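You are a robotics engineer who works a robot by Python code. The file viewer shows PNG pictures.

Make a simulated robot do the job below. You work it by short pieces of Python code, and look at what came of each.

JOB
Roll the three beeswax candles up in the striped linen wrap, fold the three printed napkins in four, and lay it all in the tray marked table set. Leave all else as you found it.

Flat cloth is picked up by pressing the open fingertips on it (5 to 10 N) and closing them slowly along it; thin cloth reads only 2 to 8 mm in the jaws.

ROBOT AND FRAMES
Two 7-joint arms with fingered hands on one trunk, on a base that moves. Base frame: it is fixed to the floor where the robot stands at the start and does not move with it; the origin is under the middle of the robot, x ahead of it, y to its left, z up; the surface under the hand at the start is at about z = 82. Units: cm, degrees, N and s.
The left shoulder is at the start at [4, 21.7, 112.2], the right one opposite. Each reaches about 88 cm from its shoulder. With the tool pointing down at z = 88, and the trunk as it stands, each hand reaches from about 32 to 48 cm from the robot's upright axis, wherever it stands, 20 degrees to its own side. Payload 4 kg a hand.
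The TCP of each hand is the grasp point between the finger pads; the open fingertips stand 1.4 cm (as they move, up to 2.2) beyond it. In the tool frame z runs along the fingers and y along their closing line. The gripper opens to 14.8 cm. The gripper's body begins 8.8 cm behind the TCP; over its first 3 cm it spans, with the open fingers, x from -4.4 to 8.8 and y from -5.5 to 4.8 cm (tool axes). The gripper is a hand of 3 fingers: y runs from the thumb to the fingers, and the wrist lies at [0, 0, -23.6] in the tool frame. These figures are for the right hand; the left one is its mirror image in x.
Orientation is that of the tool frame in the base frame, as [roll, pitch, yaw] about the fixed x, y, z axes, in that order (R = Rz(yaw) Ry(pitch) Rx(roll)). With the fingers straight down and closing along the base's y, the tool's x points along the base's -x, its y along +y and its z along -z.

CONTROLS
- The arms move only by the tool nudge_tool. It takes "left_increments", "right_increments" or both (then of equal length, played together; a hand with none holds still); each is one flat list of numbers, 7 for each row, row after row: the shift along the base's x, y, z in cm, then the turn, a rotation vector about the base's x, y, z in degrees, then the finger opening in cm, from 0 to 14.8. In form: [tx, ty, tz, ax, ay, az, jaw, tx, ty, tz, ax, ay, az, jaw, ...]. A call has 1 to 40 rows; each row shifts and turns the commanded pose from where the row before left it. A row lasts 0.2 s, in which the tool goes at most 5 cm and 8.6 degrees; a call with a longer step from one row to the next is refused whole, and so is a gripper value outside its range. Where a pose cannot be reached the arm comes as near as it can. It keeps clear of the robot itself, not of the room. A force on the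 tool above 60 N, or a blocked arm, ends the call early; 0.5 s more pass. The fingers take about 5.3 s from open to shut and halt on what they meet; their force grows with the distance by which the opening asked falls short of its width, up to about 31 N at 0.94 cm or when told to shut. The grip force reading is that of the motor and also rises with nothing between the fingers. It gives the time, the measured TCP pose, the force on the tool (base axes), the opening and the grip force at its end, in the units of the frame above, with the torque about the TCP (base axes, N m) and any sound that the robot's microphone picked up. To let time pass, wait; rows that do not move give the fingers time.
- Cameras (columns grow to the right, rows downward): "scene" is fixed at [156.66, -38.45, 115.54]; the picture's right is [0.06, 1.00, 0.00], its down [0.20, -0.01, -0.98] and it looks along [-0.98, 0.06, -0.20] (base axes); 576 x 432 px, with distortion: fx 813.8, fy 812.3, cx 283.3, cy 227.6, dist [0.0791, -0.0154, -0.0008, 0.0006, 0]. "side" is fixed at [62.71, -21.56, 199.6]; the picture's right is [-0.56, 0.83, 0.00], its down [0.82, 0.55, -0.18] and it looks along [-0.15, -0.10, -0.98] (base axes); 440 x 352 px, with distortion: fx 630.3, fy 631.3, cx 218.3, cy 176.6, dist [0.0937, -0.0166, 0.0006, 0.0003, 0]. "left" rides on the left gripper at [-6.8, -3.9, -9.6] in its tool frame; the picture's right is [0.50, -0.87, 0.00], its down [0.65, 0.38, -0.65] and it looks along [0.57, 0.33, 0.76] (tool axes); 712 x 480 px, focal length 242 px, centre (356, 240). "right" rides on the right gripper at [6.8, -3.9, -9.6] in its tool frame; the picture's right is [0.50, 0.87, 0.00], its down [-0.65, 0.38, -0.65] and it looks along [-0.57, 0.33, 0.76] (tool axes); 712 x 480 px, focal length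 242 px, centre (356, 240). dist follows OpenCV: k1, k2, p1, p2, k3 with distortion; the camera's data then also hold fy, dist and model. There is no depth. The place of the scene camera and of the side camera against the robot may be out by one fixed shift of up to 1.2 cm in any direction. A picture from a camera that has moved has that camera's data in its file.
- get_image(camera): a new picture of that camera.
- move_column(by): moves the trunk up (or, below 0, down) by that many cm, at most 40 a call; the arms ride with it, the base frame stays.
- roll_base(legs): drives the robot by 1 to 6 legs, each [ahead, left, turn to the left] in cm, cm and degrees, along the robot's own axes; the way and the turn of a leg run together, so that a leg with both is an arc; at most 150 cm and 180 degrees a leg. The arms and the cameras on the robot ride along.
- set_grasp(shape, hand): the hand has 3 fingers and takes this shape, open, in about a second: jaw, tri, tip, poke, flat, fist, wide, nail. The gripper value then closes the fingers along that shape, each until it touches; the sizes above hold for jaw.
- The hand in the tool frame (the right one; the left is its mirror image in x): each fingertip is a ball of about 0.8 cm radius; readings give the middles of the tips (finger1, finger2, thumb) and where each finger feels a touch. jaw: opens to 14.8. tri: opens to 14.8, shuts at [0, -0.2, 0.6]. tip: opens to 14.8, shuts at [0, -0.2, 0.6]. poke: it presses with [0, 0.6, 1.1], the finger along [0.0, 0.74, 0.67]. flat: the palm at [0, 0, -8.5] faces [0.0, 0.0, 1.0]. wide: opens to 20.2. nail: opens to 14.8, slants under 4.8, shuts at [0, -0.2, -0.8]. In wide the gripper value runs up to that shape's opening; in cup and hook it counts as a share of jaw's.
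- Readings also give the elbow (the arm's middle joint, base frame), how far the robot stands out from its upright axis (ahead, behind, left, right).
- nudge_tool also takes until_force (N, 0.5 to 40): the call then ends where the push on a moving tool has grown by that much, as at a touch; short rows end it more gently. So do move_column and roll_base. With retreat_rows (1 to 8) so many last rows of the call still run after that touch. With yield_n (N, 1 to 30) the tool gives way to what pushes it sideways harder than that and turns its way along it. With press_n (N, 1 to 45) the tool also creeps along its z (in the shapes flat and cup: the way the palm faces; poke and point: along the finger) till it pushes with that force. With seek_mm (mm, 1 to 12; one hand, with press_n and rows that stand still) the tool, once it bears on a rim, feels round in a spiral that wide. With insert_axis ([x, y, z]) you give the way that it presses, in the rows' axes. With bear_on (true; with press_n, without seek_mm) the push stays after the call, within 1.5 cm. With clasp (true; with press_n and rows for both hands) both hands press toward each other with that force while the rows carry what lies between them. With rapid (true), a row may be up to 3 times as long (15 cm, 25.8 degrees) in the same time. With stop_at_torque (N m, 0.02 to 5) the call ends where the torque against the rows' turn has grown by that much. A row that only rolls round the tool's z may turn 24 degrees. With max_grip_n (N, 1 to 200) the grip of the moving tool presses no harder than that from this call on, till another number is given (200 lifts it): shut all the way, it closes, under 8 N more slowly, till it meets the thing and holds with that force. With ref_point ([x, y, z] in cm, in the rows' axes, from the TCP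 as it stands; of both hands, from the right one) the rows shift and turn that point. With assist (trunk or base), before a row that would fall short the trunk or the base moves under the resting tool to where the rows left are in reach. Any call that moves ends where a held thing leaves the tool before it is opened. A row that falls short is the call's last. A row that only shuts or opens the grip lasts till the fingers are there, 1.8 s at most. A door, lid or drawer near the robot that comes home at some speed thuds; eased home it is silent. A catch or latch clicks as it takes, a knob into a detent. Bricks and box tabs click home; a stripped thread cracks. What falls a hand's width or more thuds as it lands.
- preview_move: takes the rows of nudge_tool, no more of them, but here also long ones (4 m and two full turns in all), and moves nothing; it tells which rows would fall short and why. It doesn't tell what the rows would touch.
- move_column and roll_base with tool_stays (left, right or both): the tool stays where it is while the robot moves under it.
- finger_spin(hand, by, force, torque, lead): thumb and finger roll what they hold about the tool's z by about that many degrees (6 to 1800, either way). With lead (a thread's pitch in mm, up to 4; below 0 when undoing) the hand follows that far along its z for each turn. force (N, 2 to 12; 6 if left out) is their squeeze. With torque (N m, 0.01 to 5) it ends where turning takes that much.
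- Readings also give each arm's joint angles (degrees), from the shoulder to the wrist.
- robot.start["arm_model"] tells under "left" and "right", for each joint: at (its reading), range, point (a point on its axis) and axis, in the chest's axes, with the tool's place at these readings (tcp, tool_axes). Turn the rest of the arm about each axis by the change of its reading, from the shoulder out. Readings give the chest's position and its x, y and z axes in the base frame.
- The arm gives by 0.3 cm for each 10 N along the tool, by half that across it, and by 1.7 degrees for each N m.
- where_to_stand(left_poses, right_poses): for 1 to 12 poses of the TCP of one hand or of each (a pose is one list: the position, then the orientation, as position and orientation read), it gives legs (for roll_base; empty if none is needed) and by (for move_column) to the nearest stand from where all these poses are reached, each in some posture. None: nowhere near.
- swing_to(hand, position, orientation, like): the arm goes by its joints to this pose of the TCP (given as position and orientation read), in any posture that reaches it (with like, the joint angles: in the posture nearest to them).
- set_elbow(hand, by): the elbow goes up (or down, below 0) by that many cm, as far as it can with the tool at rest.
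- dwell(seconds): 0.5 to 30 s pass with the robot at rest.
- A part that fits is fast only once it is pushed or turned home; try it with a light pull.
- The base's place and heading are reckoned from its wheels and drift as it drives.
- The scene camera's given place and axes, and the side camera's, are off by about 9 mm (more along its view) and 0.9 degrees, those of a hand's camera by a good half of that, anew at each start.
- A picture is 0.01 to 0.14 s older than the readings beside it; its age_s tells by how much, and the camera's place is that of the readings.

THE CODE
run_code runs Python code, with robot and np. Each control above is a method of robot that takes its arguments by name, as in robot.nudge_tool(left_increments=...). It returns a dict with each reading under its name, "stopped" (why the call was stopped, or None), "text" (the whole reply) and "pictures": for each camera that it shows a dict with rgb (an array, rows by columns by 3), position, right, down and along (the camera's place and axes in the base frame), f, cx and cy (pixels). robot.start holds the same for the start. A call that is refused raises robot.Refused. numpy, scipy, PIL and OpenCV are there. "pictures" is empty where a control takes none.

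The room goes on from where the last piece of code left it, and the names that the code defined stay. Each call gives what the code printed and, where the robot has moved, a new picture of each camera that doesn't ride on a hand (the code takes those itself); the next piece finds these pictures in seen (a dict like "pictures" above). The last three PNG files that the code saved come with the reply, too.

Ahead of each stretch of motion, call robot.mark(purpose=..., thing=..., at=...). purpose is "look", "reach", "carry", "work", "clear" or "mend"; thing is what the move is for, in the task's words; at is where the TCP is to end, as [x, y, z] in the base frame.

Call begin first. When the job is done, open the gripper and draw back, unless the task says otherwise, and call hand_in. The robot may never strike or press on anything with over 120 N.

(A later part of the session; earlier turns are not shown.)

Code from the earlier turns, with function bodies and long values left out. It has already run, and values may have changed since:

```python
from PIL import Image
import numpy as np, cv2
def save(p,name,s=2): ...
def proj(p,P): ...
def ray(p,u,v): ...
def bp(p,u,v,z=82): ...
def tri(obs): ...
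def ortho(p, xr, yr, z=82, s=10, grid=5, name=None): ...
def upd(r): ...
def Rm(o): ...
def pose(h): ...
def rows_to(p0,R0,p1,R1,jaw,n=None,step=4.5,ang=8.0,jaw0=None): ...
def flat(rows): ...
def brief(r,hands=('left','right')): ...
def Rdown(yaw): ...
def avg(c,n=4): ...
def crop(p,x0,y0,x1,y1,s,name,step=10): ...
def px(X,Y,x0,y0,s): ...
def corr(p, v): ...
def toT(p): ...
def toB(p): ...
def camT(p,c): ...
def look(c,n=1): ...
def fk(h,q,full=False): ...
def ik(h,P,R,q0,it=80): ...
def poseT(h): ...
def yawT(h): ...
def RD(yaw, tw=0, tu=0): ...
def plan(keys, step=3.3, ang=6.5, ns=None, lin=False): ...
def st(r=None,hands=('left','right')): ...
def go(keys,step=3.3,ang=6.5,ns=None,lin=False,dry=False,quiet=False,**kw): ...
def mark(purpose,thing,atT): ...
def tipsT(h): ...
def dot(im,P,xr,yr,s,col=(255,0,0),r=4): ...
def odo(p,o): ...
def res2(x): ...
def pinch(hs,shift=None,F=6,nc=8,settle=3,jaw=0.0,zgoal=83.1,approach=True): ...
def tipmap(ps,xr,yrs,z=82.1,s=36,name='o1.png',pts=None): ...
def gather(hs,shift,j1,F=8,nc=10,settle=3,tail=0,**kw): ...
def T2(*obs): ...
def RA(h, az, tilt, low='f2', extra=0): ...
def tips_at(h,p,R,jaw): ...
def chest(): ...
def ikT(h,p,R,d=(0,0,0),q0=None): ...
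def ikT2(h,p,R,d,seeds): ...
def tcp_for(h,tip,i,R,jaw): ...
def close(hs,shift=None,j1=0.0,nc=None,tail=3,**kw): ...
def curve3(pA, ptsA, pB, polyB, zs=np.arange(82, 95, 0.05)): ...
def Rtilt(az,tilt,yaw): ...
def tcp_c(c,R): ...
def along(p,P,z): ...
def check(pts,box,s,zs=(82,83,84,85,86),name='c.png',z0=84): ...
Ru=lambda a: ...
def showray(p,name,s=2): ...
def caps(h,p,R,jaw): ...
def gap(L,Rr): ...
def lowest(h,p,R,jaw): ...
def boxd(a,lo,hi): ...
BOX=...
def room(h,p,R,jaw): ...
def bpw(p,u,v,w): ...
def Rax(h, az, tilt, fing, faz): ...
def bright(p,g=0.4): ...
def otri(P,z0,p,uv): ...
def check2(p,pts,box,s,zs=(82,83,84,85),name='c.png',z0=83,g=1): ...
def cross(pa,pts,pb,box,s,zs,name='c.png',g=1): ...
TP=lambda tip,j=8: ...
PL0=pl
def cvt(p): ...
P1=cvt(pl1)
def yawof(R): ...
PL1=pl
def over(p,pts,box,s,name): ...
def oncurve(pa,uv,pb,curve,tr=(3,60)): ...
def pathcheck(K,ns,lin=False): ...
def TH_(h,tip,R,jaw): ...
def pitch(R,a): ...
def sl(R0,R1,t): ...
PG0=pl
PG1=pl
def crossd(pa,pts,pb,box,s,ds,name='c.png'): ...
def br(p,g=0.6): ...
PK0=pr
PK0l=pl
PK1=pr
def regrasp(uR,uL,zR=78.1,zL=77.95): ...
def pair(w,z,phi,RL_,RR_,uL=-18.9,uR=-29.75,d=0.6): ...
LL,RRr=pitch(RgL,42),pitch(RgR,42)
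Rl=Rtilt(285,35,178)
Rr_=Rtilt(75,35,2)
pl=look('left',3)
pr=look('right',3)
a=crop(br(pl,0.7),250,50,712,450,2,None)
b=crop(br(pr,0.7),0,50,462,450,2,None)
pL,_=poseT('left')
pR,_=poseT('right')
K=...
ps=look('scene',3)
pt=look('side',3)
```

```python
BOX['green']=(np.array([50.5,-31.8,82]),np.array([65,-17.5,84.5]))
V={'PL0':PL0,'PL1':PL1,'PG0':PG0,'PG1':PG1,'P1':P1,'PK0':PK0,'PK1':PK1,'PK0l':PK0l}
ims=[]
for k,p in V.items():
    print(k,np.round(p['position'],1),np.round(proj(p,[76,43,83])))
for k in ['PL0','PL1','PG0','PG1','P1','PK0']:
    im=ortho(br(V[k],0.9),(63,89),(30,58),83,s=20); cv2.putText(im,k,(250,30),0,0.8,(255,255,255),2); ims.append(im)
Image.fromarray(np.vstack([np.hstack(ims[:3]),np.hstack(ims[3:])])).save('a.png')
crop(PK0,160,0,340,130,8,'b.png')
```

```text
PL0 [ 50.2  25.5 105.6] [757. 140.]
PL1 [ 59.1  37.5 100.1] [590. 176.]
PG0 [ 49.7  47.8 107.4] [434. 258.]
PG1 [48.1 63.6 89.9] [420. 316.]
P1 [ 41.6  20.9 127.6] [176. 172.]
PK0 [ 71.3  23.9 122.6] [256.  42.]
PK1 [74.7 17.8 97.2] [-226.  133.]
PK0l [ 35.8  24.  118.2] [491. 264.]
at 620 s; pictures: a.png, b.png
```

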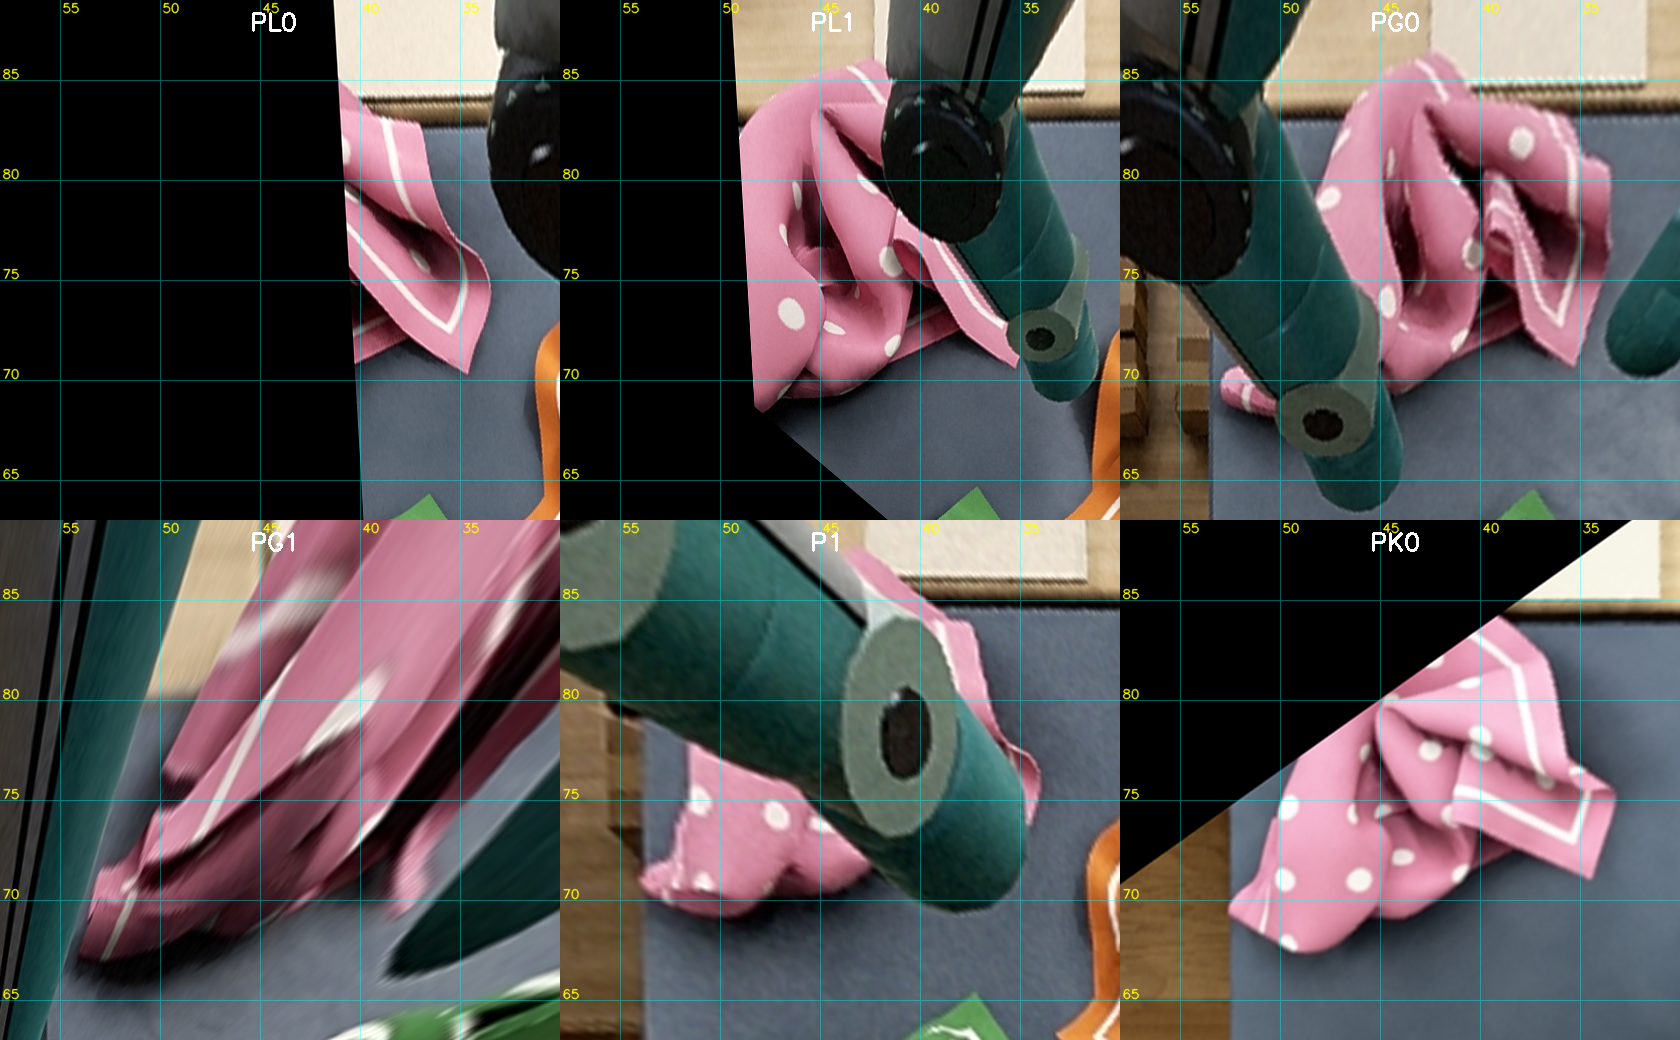

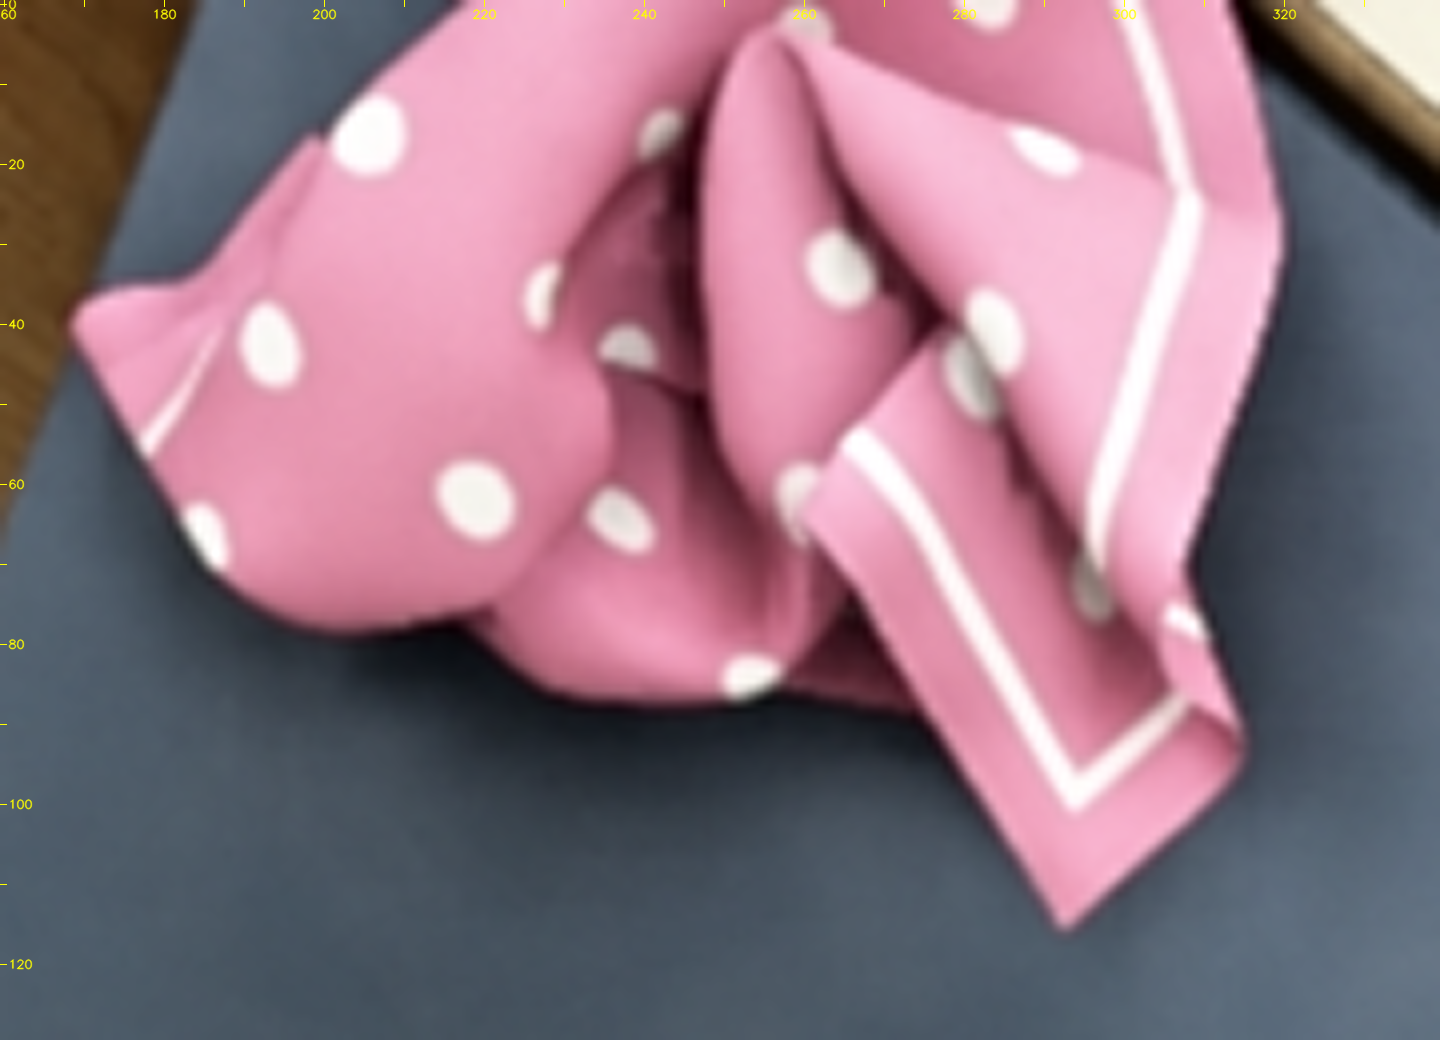

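```python
ims=[]
for k in ['PL0','PL1','PG0','PK1']:
    p=V[k]; c=proj(p,[74.5,36.5,83.5]); r=int(np.clip(242*8/np.linalg.norm(p['position']-np.array([74.5,36.5,83.5]))*1.1,50,90))
    x0=int(np.clip(c[0]-r,0,712-2*r)); y0=int(np.clip(c[1]-r,0,480-2*r))
    im=crop(br(p,0.8),x0,y0,x0+2*r,y0+2*r,700/(2*r),None)[:699,:699]; cv2.putText(im,k,(300,60),0,0.8,(255,255,255),2); ims.append(im); print(k,x0,y0,2*r,700/(2*r))
Image.fromarray(np.vstack([np.hstack(ims[:2]),np.hstack(ims[2:])])).save('a.png')
```

```text
PL0 587 112 122 5.737704918032787
PL1 400 118 180 3.888888888888889
PG0 331 214 116 6.0344827586206895
PK1 0 66 180 3.888888888888889
at 620 s; pictures: a.png
```

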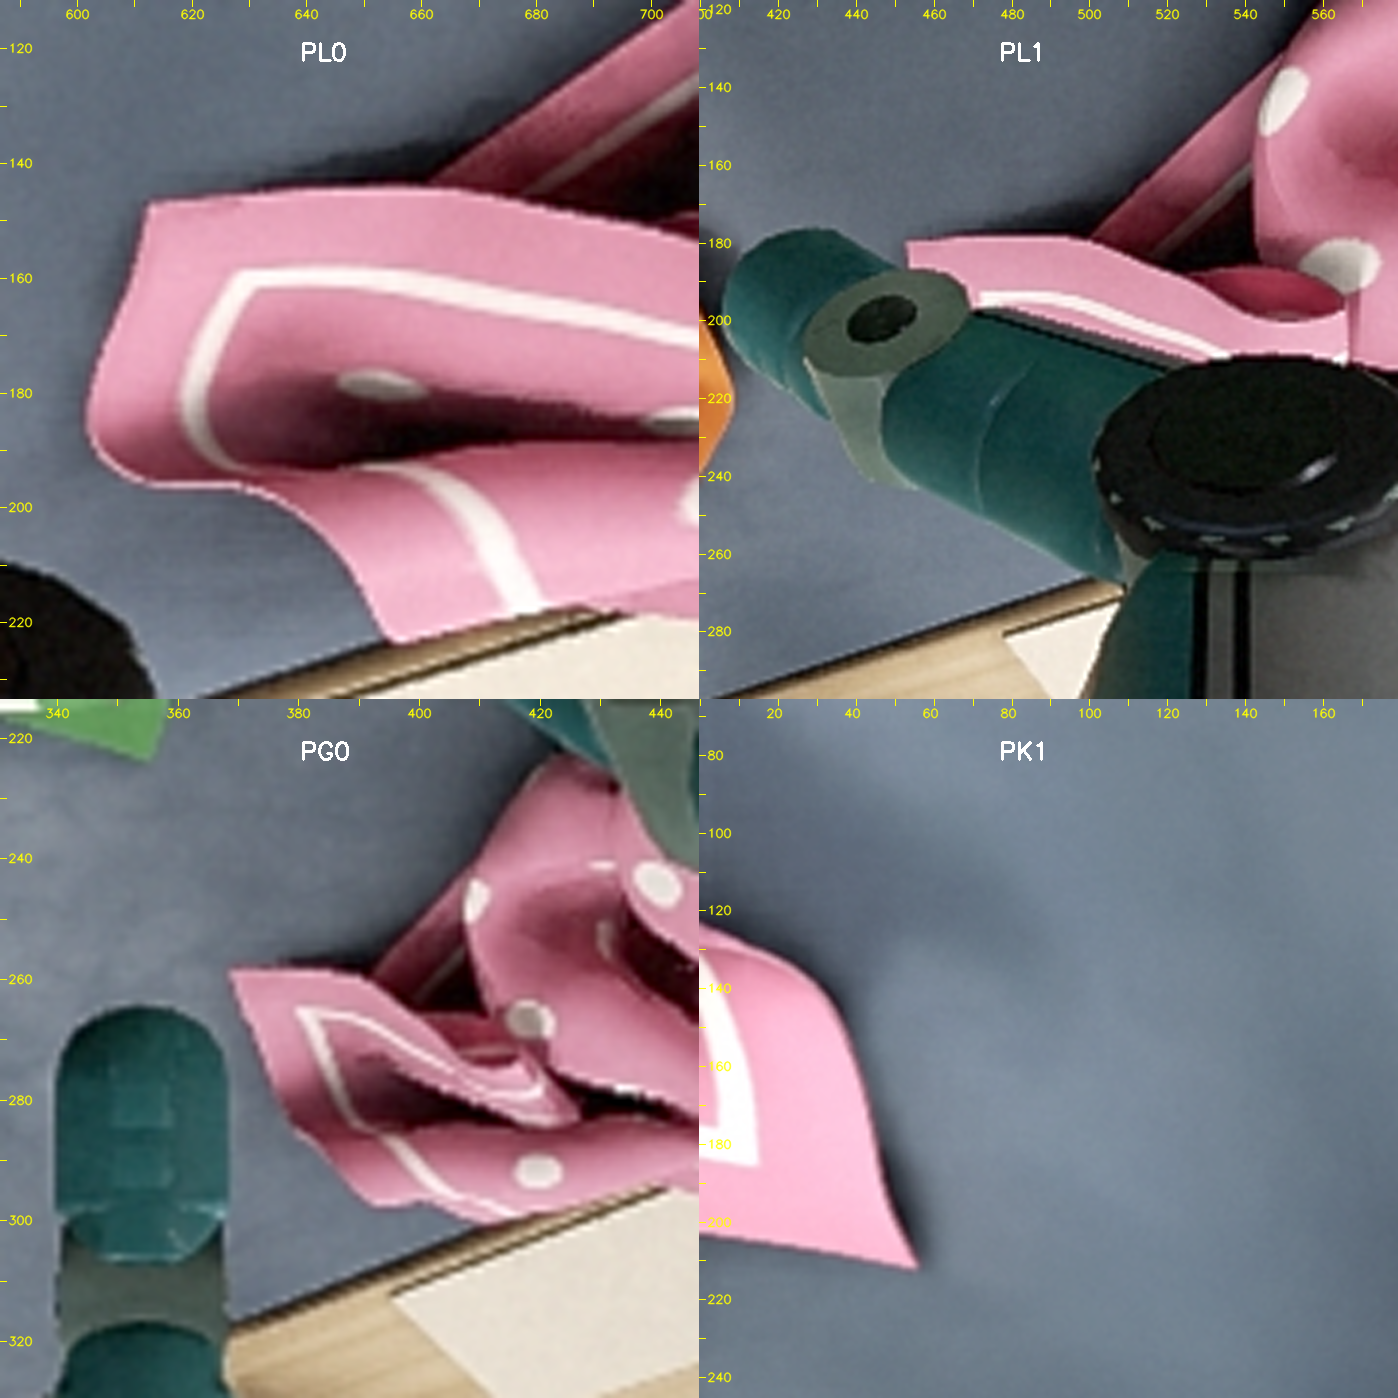

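```python
print('tip',tri([(PL0,612.5,147),(PL1,453,180),(PG0,368.5,258.5),(PK0,292.5,115.5)]), tri([(PK1,56,212),(PK0,292.5,115.5)]),tri([(PK1,56,212),(PG0,368.5,258.5)]),tri([(PK1,56,212),(PL0,612.5,147)]))
print('white',tri([(PL0,628,159),(PL1,470,194),(PG0,379.5,264.5),(PK0,293.7,100.5),(PK1,14,185)]))
c1=[(368.5,258.5),(380,258),(389,259),(395,262),(403,268),(410,273),(417,274)]
for q in [(288,108),(283,100),(276,88),(270,78),(265,70),(260,63)]:
    print('hem1',q,oncurve(PK0,q,PG0,c1),oncurve(PK0,q,PL1,[(453,180),(480,178.5),(500,179.5),(515,185),(530,193),(545,200),(566,198)]))
c2=[(56,212),(48,195),(44,170),(38,148),(30,137),(15,129),(0,124)]
for q in [(298,111),(305,104),(311,98),(314.5,94),(313,88),(310,79),(307.5,70)]:
    print('hem2',q,oncurve(PK0,q,PK1,c2),oncurve(PK0,q,PL0,[(612.5,147),(610,160),(604,175),(601.5,186),(605,193),(612,196),(630,196.5),(640,201),(648,210)]))
for q in [(287,90),(280,77),(273,63),(267,55)]:
    print('wl1',q,oncurve(PK0,q,PL0,[(629,160),(650,159.5),(675,163),(709,170)]),oncurve(PK0,q,PG0,[(380,265),(388,266),(396,270),(404,275),(412,279),(418,279.5),(421,277)]))
for q in [(300,94),(307,87)]:
    print('wl2',q,oncurve(PK0,q,PL0,[(629,160),(622,173),(620,183),(623,191),(630,194)]))
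print('under hem',[bp(PL0,*q,82.2).round(1) for q in [(661,143),(700,116)]])
```

```text
tip (array([71.16, 34.95, 82.17]), [0.11, 0.19, 0.17, 0.25]) (array([71.04, 34.71, 82.14]), [0.04, 0.04]) (array([71.15, 34.83, 82.18]), [0.2, 0.2]) (array([71.01, 34.91, 82.07]), [0.1, 0.1])
white (array([72.91, 35.64, 82.48]), [0.1, 0.11, 0.18, 0.16, 0.18])
hem1 (288, 108) (array([71.6, 35.7, 82.4]), 0.0) (array([71.6, 35.7, 82.2]), 0.2)
hem1 (283, 100) (array([72. , 36.7, 82.6]), 0.0) (array([72. , 36.8, 82.5]), 0.0)
hem1 (276, 88) (array([72.8, 38. , 83.3]), 0.1) (array([72.8, 38.1, 83.1]), 0.1)
hem1 (270, 78) (array([73.3, 38.9, 84.5]), 0.1) (array([73.3, 38.9, 84.3]), 0.1)
hem1 (265, 70) (array([73.7, 39.5, 85.3]), 0.1) (array([73.7, 39.5, 85.3]), 0.1)
hem1 (260, 63) (array([73.9, 40.1, 85.9]), 0.1) (array([73.9, 40.2, 85.8]), 0.1)
hem2 (298, 111) (array([72.1, 34.3, 82.3]), 0.2) (array([72. , 34.1, 83.1]), 0.1)
hem2 (305, 104) (array([73.5, 34. , 82. ]), 0.0) (array([73.4, 33.8, 82.8]), 0.0)
hem2 (311, 98) (array([74.7, 33.7, 81.9]), 0.1) (array([74.6, 33.5, 82.7]), 0.3)
hem2 (314.5, 94) (array([75.3, 33.4, 82.6]), 0.1) (array([75.4, 33.6, 82. ]), 3.4)
hem2 (313, 88) (array([75.9, 34. , 82.5]), 4.1) (array([75.8, 33.9, 83.1]), 0.1)
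hem2 (310, 79) (array([76.8, 35.4, 80.8]), 21.5) (array([77.2, 36.3, 77.5]), 0.1)
hem2 (307.5, 70) (array([77.8, 36.9, 78.9]), 38.0) (array([77.1, 35.5, 83.7]), 0.0)
wl1 (287, 90) (array([73.5, 36.8, 82.9]), 0.1) (array([73.5, 36.7, 83.1]), 0.0)
wl1 (280, 77) (array([74.2, 38. , 83.9]), 0.2) (array([74.2, 37.9, 84.2]), 0.1)
wl1 (273, 63) (array([75. , 39.1, 85. ]), 0.2) (array([74.9, 39. , 85.3]), 0.1)
wl1 (267, 55) (array([75.3, 40.4, 84.6]), 19.3) (array([75.2, 39.8, 85.9]), 0.0)
wl2 (300, 94) (array([74.1, 35.1, 82.7]), 0.1)
wl2 (307, 87) (array([75.3, 34.5, 83.7]), 2.4)
under hem [array([72.9, 38. , 82.2]), array([71.8, 40.2, 82.2])]
at 620 s; pictures: none, as the robot has not moved
```

```python
T0=np.array([71.1,34.85,0]); e1=np.array([.47,.883,0]); n1=np.array([.883,-.47,0])
def HP(s,n,z): return T0+s*e1+n*n1+[0,0,z]
RP=Rtilt(336,54,244)
pre=TH_('left',HP(4.5,-3.6,84.2),RP,9)
print(pre[0],tips_at('left',*pre).round(1))
K={'left':[((56,8,97),Rtilt(300,42,203),5),((64,30,94.5),Rtilt(322,50,228),8),(pre[0]+[-2,-0.3,2.2],RP,9),pre],
   'right':[((50.5,-29,98.5),Rtilt(75,46,1),3.5),((51,-23,100),Rtilt(76,60,0),4),((51.7,-19,100),Rtilt(77,68,0),4),((52,-18,100),Rtilt(77,70,0),4)]}
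ns=[7,7,4,3]
pathcheck(K,ns); go(K,ns=ns,dry=True)
for k in [TH_('left',HP(4.6,1.3,83.2),RP,9),TH_('left',HP(2.2,1.4,83.1),RP,8),TH_('left',HP(2.1,1.7,84.0),RP,4),TH_('left',HP(2.0,2.0,84.9),RP,0)]:
    print(k[0].round(1),tips_at('left',*k).round(1).tolist(),room('left',*k),ikT('left',k[0],k[1],q0=[60,20,-40,80,-130,80,150]))
```

```text
[72.36 39.28 88.84] [[72.2 34.2 90.5]
 [76.1 42.5 90.8]
 [70.  40.5 84.2]]
room {('left', 'slab'): (1.35, 20)} gap (18.85, 0)
21 rows; every row is in reach
left fingertips at the last pose, as now bent (base frame): [[80.3, 13.7, 89.3], [83.0, 16.7, 89.4], [80.2, 16.6, 86.6]]
right fingertips at the last pose, as now bent (base frame): [[42.8, -30.9, 100.5], [46.3, -32.6, 101.3], [44.6, -33.1, 97.7]]
[76.7 37.1 87.8] [[76.6, 32.0, 89.5], [80.5, 40.3, 89.8], [74.4, 38.3, 83.2]] {'slab': 0.35} (array([  41.99,   42.95,  -29.68,   91.03, -142.31,   65.51,  159.71]), np.float64(0.003979163596621781))
[75.4 35.  87.3] [[75.4, 30.4, 88.8], [78.9, 37.9, 89.0], [73.4, 36.1, 83.1]] {'slab': 0.25} (array([  40.26,   42.74,  -30.59,   95.68, -146.25,   66.16,  164.51]), np.float64(0.003545048847106922))
[74.6 35.3 86.6] [[74.8, 32.6, 87.3], [76.8, 37.0, 87.5], [73.6, 35.9, 84.0]] {'slab': 0.79} (array([  38.3 ,   43.56,  -29.93,   97.03, -146.18,   65.29,  165.01]), np.float64(0.004803696943313109))
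[73.8 35.7 85.9] [[74.1, 34.7, 85.9], [74.7, 36.0, 85.9], [73.8, 35.7, 84.9]] {'slab': 0.69} (array([  36.31,   44.35,  -29.24,   98.3 , -146.1 ,   64.36,  165.48]), np.float64(0.006126944327267877))
at 620 s; pictures: scene, side
```

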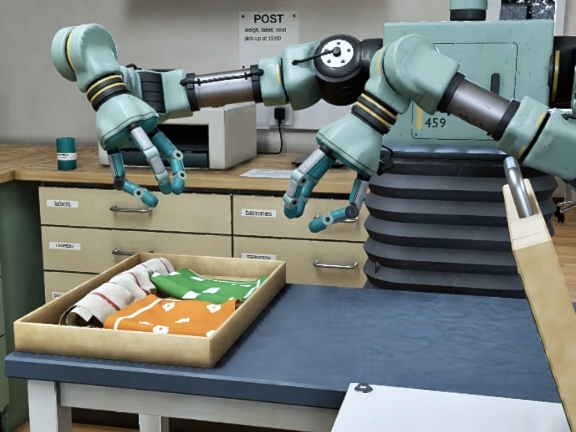

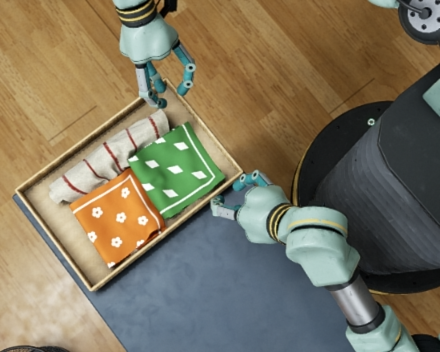

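```python
pre=TH_('left',HP(4.1,-3.6,84.1),RP,9)
K['left'][2]=(pre[0]+[-2,-0.8,2.2],RP,9); K['left'][3]=pre
mark('reach','pink napkin',pre[0]); go(K,ns=ns)
pl=look('left',4); PP0=pl; save(br(pl,0.8),'a.png',2); print(tipsT('left'),pl['position'])
over(br(pl,0.7),[HP(0,0,82.15),(72,36.75,82.55),(72.8,38.05,83.2),(73.3,38.9,84.4),(73.7,39.5,85.3),HP(4.6,1.3,83.2),HP(2.2,1.4,83.1)],(340,100,540,260),7,'b.png')
```

```text
t 625.6 stopped: None 
  left [72.2  38.99 88.75] [  53.7    1.8 -115.3] F [ 0.2 -1.2 -3.3] w 8.92 g 0.1 J [34, 47, -21, 102, -144, 71, 160]
  right [ 52.03 -18.   100.01] [ 69.1 -12.1  -8.3] F [1.9 2.5 2.3] w 3.82 g 0.1 J [20, 59, 0, 110, -84, 89, 91]
[[72.11 34.01 90.42]
 [75.85 42.1  90.59]
 [69.83 40.19 84.12]] [60.21 37.24 90.8 ]
at 626 s; pictures: scene, side, a.png, b.png
```

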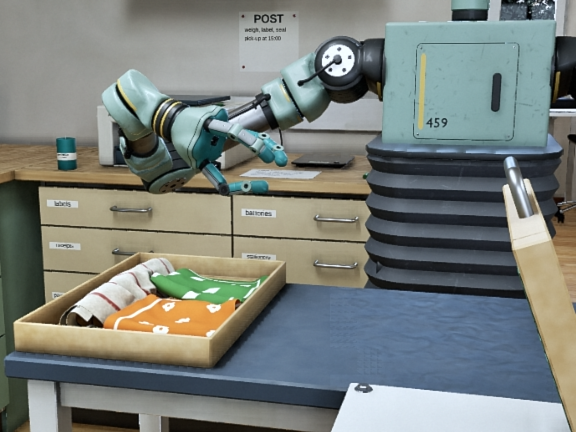

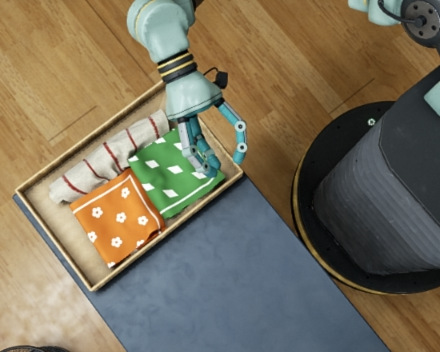

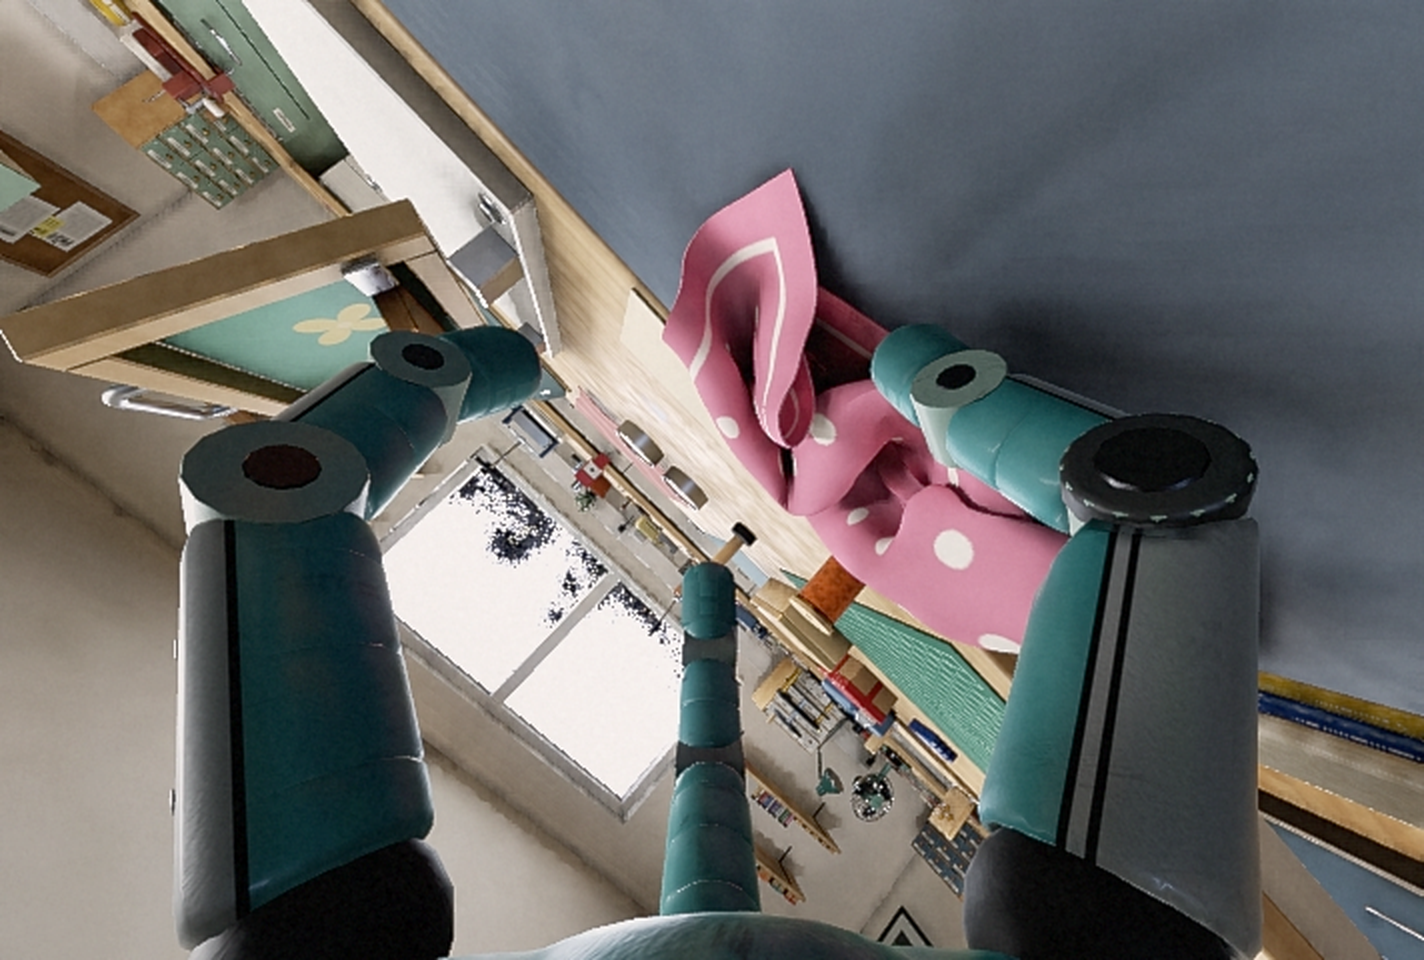

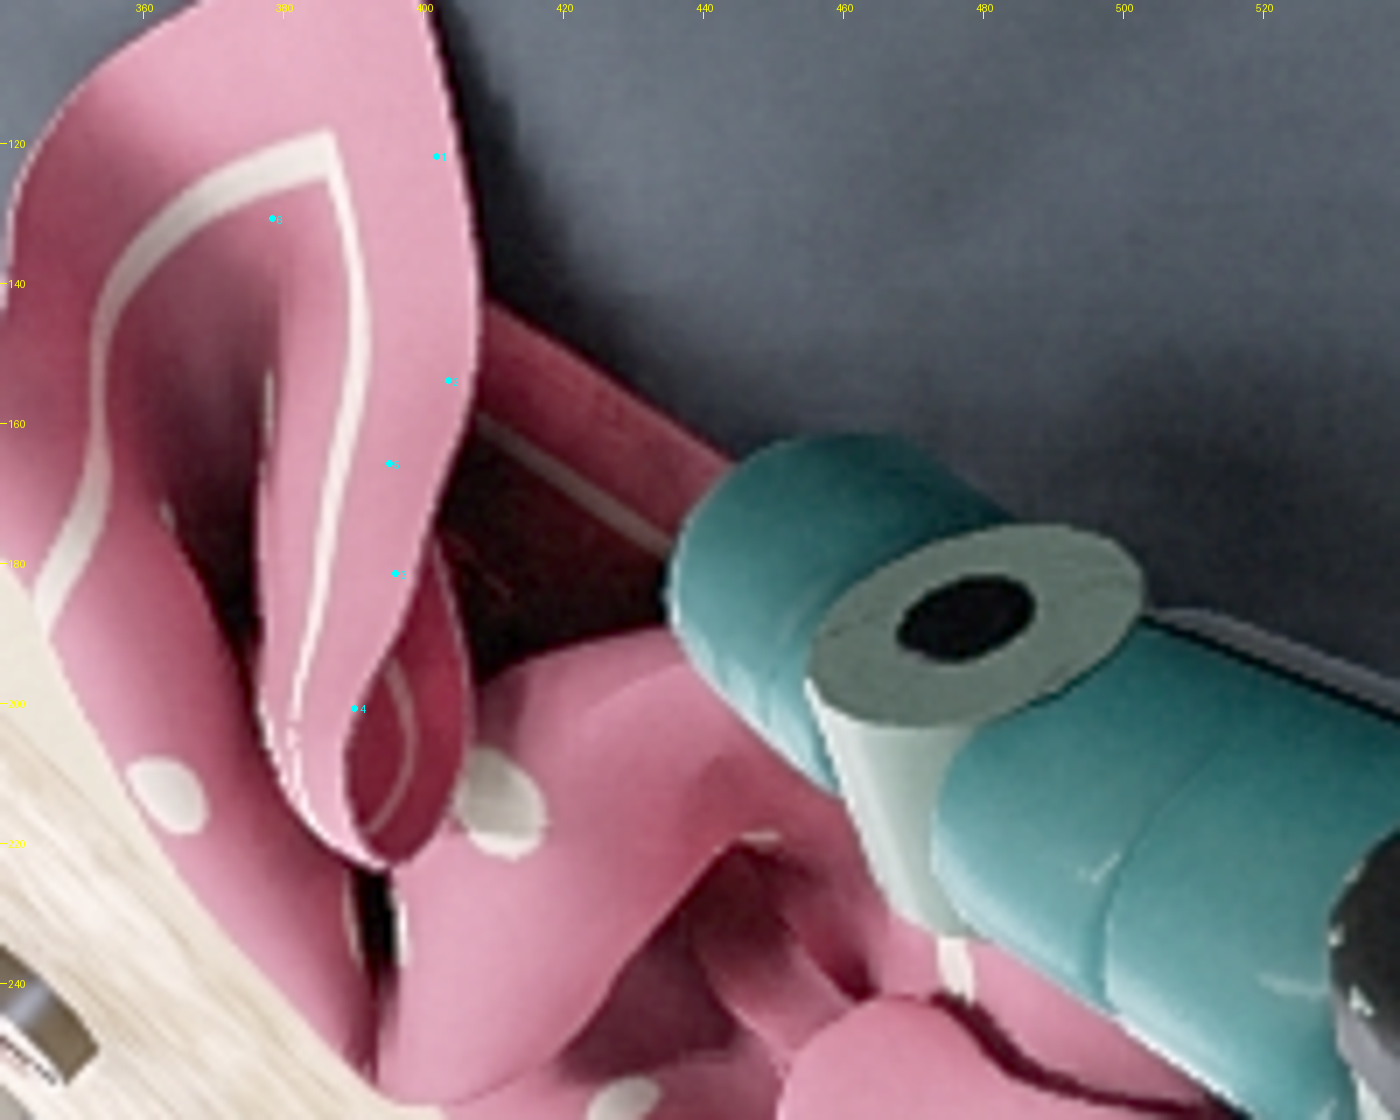

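```python
def SN(P): d=np.array(P)-T0; return np.round([d@e1,d@n1,P[2]],1)
ret0=[(395,223.5),(400,221),(404,214),(406.8,203),(406,192),(404,184),(402,177)]
for q in ret0[1:]:
    a=oncurve(PP0,q,PL1,[(566,197),(560,191),(550,187),(540,186.5),(530,187),(522,188)]); b=oncurve(PP0,q,PG0,[(417,273),(415,269),(411,266.5),(405,265.5),(400,265.5)])
    print('ret',q,SN(a[0]),a[1],SN(b[0]),b[1])
c0=[(396,85),(401,100),(404,115),(406.5,130),(408,145),(407,157),(403,172),(398,187),(392,198),(388.7,207),(389,215),(392,221)]
for q in [(292.5,115.5),(288,108),(283,100),(276,88),(270,78),(265,70),(260,63)]:
    a=oncurve(PK0,q,PP0,c0); print('hem1',q,SN(a[0]),a[1])
print('tip',SN(tri([(PP0,395.5,84),(PK0,292.5,115.5)])[0]),SN(bp(PP0,395.5,84,82.15)),'white',SN(tri([(PP0,387,118),(PK0,293.7,100.5)])[0]))
print('low hem',[SN(bp(PP0,*q,82.2)) for q in [(409,142),(443,165)]])
a=crop(br(PL1,0.5),480,150,580,220,8,None); b=crop(br(PG0,0.5),380,245,440,287,13.33,None)
Image.fromarray(np.hstack([a[:556],b[:556]])).save('a.png'); crop(br(PP0,0.4),370,130,450,230,10,'b.png')
```

```text
ret (400, 221) [ 6.2 -0.9 85.9] 3.3 [ 6.2 -0.8 85.9] 0.0
ret (404, 214) [ 6.7 -0.1 85.1] 1.8 [ 5.8 -1.2 85.6] 0.6
ret (406.8, 203) [ 6.4  0.1 84.4] 0.0 [ 6.  -0.4 84.7] 2.0
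ret (406, 192) [ 5.8  0.1 84.1] 0.0 [ 6.1  0.6 83.8] 1.9
ret (404, 184) [ 5.3  0.2 83.9] 0.0 [ 6.3  1.5 83.1] 1.2
ret (402, 177) [ 4.9  0.3 83.7] 0.0 [ 6.4  2.4 82.4] 0.4
hem1 (292.5, 115.5) [-0.  0. 82.] 13.6
hem1 (288, 108) [ 1.1 -0.  82. ] 0.0
hem1 (283, 100) [ 2.1 -0.1 82.3] 0.1
hem1 (276, 88) [ 3.8 -0.1 83. ] 0.1
hem1 (270, 78) [ 4.7 -0.  84.1] 0.0
hem1 (265, 70) [ 5.3  0.1 85.3] 0.1
hem1 (260, 63) [ 6.   0.  85.9] 0.1
tip [ 0.2 -0.  81.9] [ 0.4 -0.2 82.2] white [ 1.7  1.2 82.3]
low hem [array([ 3.6,  0.5, 82.2]), array([ 5.1, -1.5, 82.2])]
at 626 s; pictures: a.png, b.png
```

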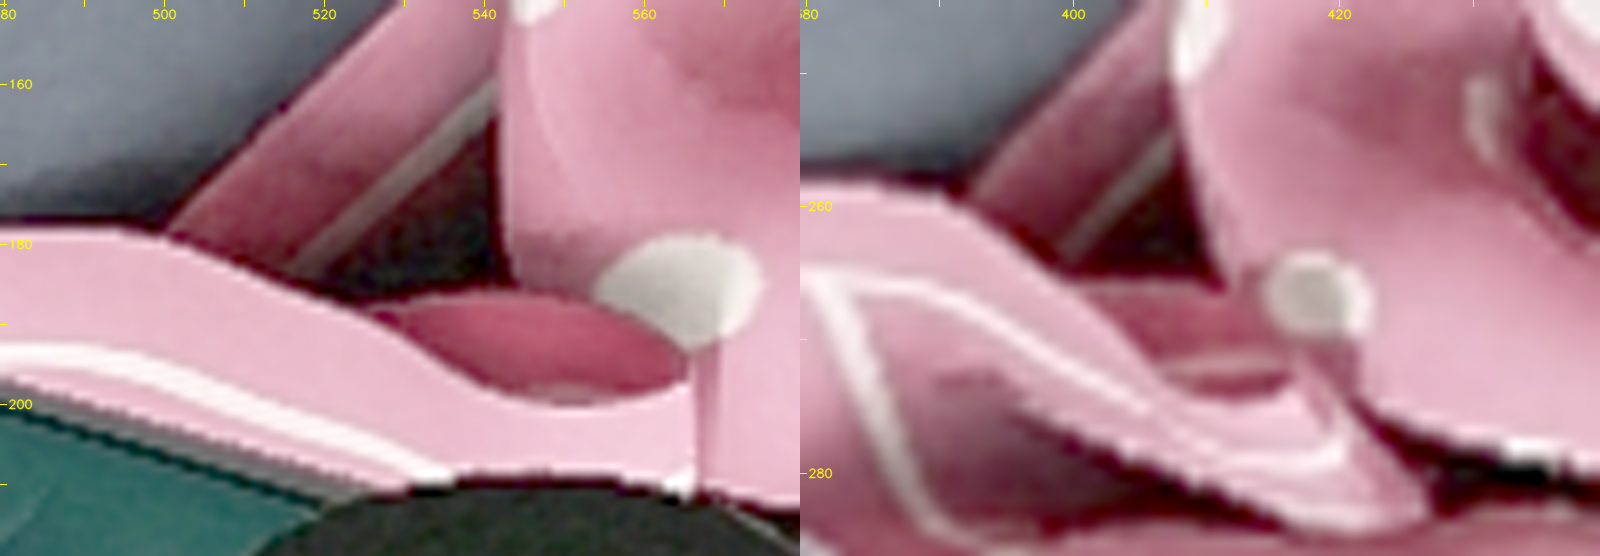

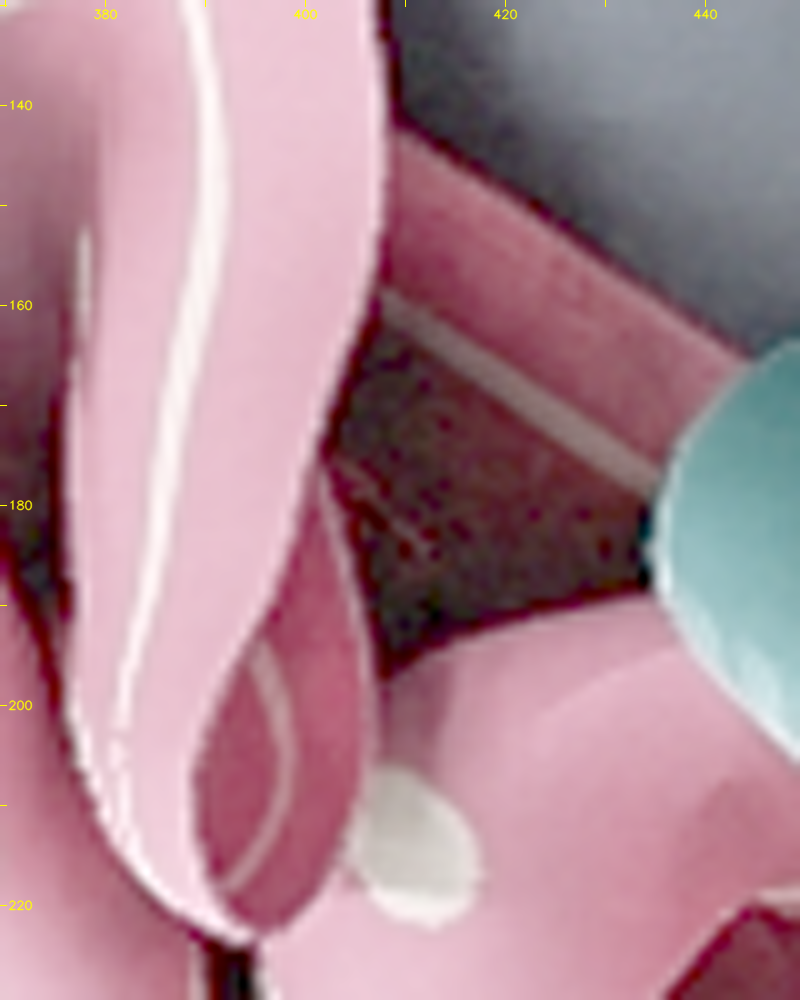

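```python
K={'left':[TH_('left',HP(4.45,-1.6,83.3),RP,9),TH_('left',HP(4.55,0.35,83.15),RP,9),TH_('left',HP(3.4,0.45,83.1),RP,9),TH_('left',HP(2.2,0.6,83.05),RP,9),TH_('left',HP(1.95,1.35,83.3),RP,9)]}
ns=[3,3,3,3,2]
pathcheck(K,ns); mark('reach','pink napkin',K['left'][-1][0]); go(K,ns=ns)
pl=look('left',4); print(SN(tipsT('left')[2]))
crop(br(pl,0.6),340,80,540,260,6,'b.png')
```

```text
room {('left', 'slab'): (0.2, 11)} gap (48.62, 13)
t 628.9 stopped: None 
  left [75.5  34.63 87.92] [  54.     1.5 -115.3] F [-0.6 -1.7 -2.1] w 8.92 g 0.0 J [39, 40, -26, 97, -149, 71, 162]
[ 1.8  1.4 83.3]
at 629 s; pictures: scene, side, b.png
```

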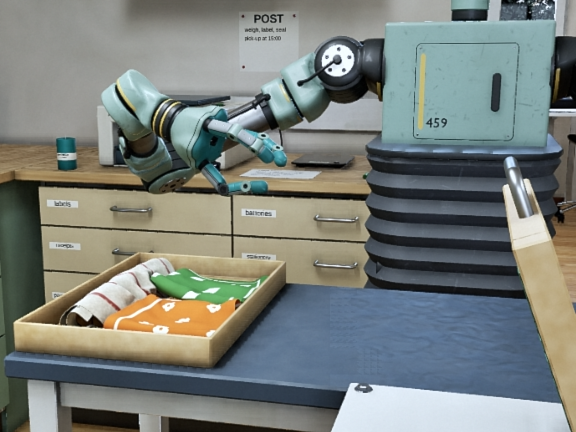

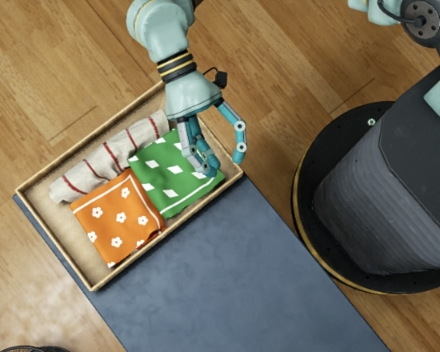

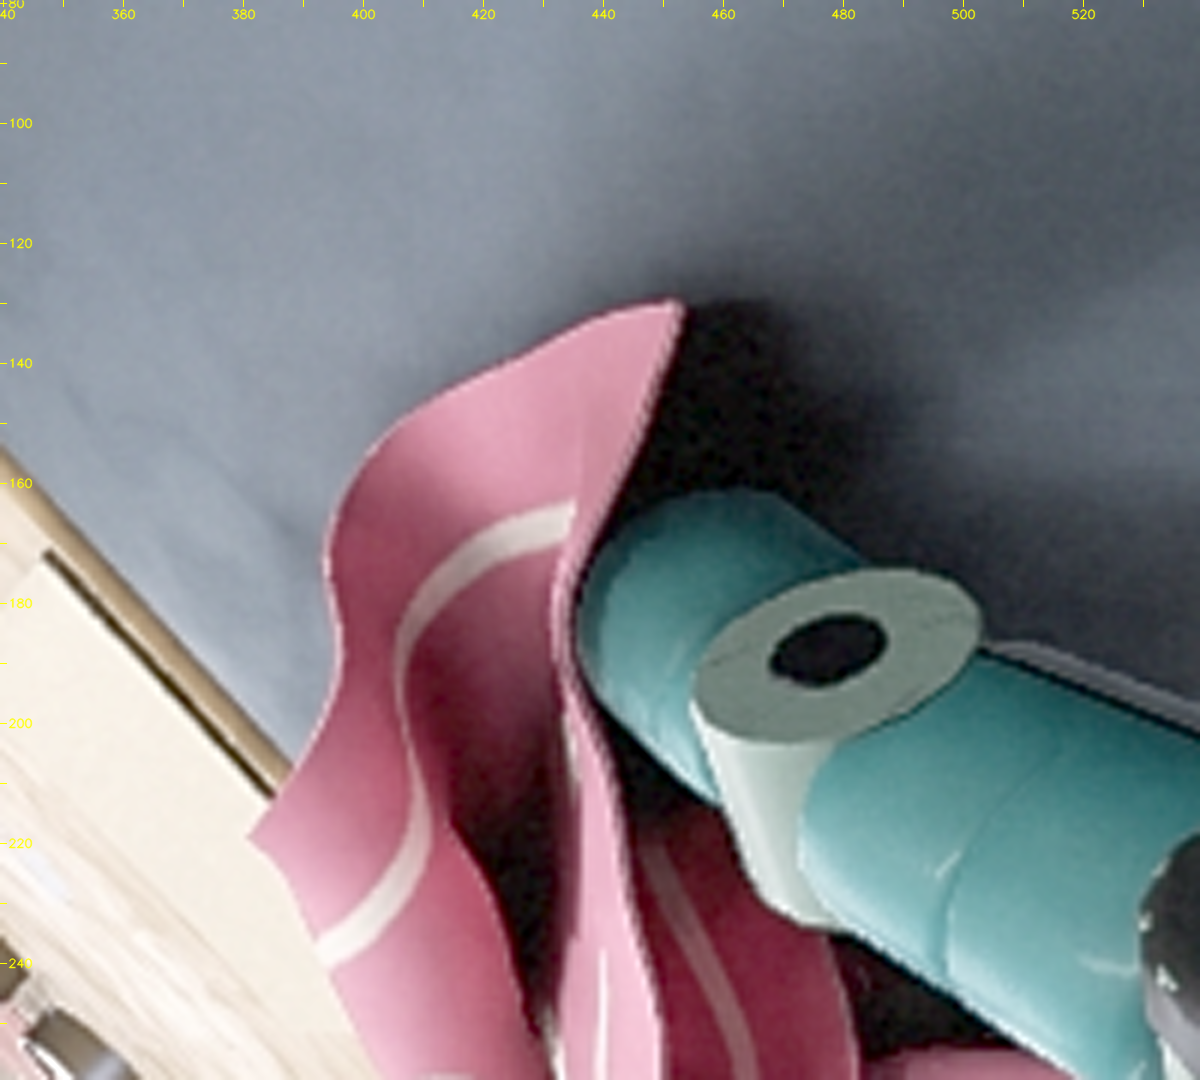

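```python
for q in [(453,130),(435,163),(433,180),(446,245)]:
    print(q,[SN(pl['position']+t*ray(pl,*q)).tolist() for t in (10,11,12,13,14)])
pr=look('right',6); c=proj(pr,HP(1.8,1.4,83.3)); print(c,pr['position'])
x0,y0=int(c[0])-35,int(c[1])-30
crop(br(pr,0.7),max(x0,0),max(y0,0),x0+70,y0+60,14,'a.png')
```

```text
(453, 130) [[-0.8, 0.3, 83.4], [-0.4, 0.9, 82.8], [0.1, 1.5, 82.1], [0.5, 2.1, 81.5], [0.9, 2.7, 80.8]]
(435, 163) [[-0.1, 0.7, 84.3], [0.4, 1.3, 83.8], [0.9, 1.9, 83.2], [1.4, 2.6, 82.7], [2.0, 3.2, 82.1]]
(433, 180) [[0.4, 0.6, 84.8], [0.9, 1.2, 84.2], [1.5, 1.9, 83.7], [2.1, 2.5, 83.2], [2.6, 3.1, 82.7]]
(446, 245) [[2.2, -0.4, 86.1], [3.0, 0.1, 85.8], [3.7, 0.6, 85.4], [4.5, 1.2, 85.0], [5.2, 1.7, 84.6]]
[343.17 117.49] [ 44.4  -27.45  98.17]
at 629 s; pictures: a.png
```

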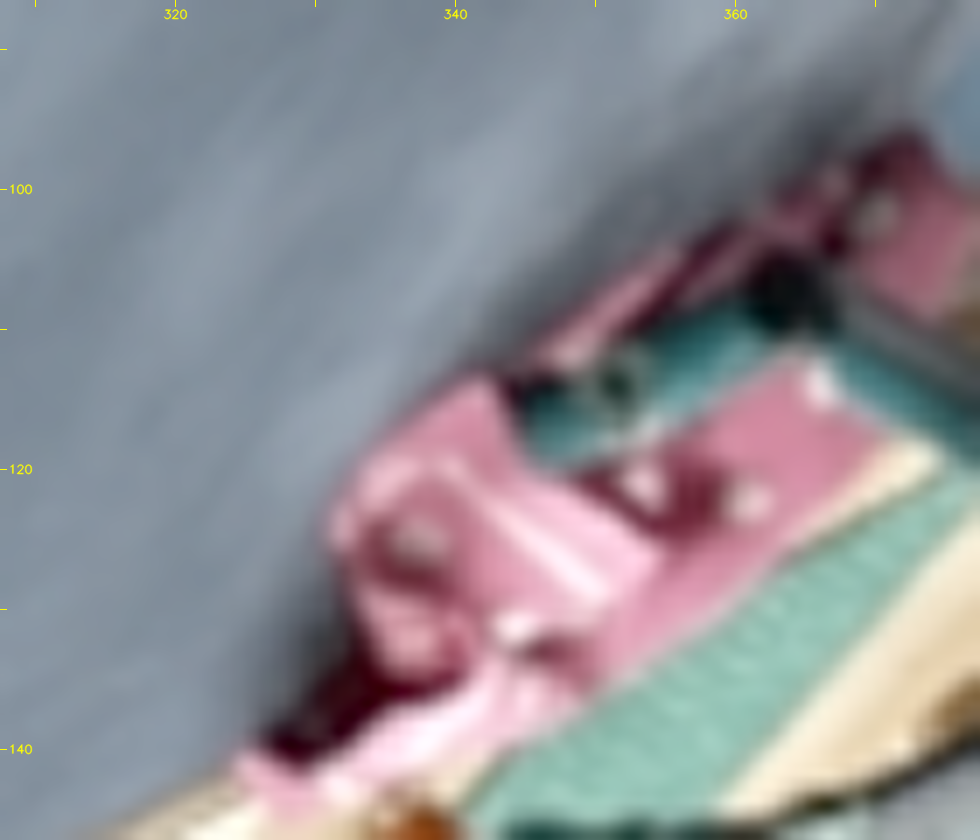

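```python
over(br(pr,0.7),[tipsT('left')[2],HP(1.5,-0.7,83.8),HP(0.1,1.5,82.1),HP(-0.4,0.9,82.8)],(315,95,375,145),16,'a.png')
crossd(pl,[(453,130),(435,163),(433,180),(446,245)],br(pr,0.7),(315,95,375,145),16,[10,11,12,13,14],'b.png')
```

```text
0 [(10, [71.0, 34.0, 83.4]), (12, [72.5, 34.2, 82.1]), (14, [74.0, 34.4, 80.8])]
1 [(10, [71.6, 34.4, 84.3]), (12, [73.2, 34.8, 83.2]), (14, [74.9, 35.1, 82.1])]
2 [(10, [71.8, 34.9, 84.8]), (12, [73.5, 35.3, 83.7]), (14, [75.1, 35.7, 82.7])]
3 [(10, [71.8, 37.0, 86.1]), (12, [73.4, 37.9, 85.4]), (14, [75.1, 38.7, 84.6])]
at 629 s; pictures: a.png, b.png
```

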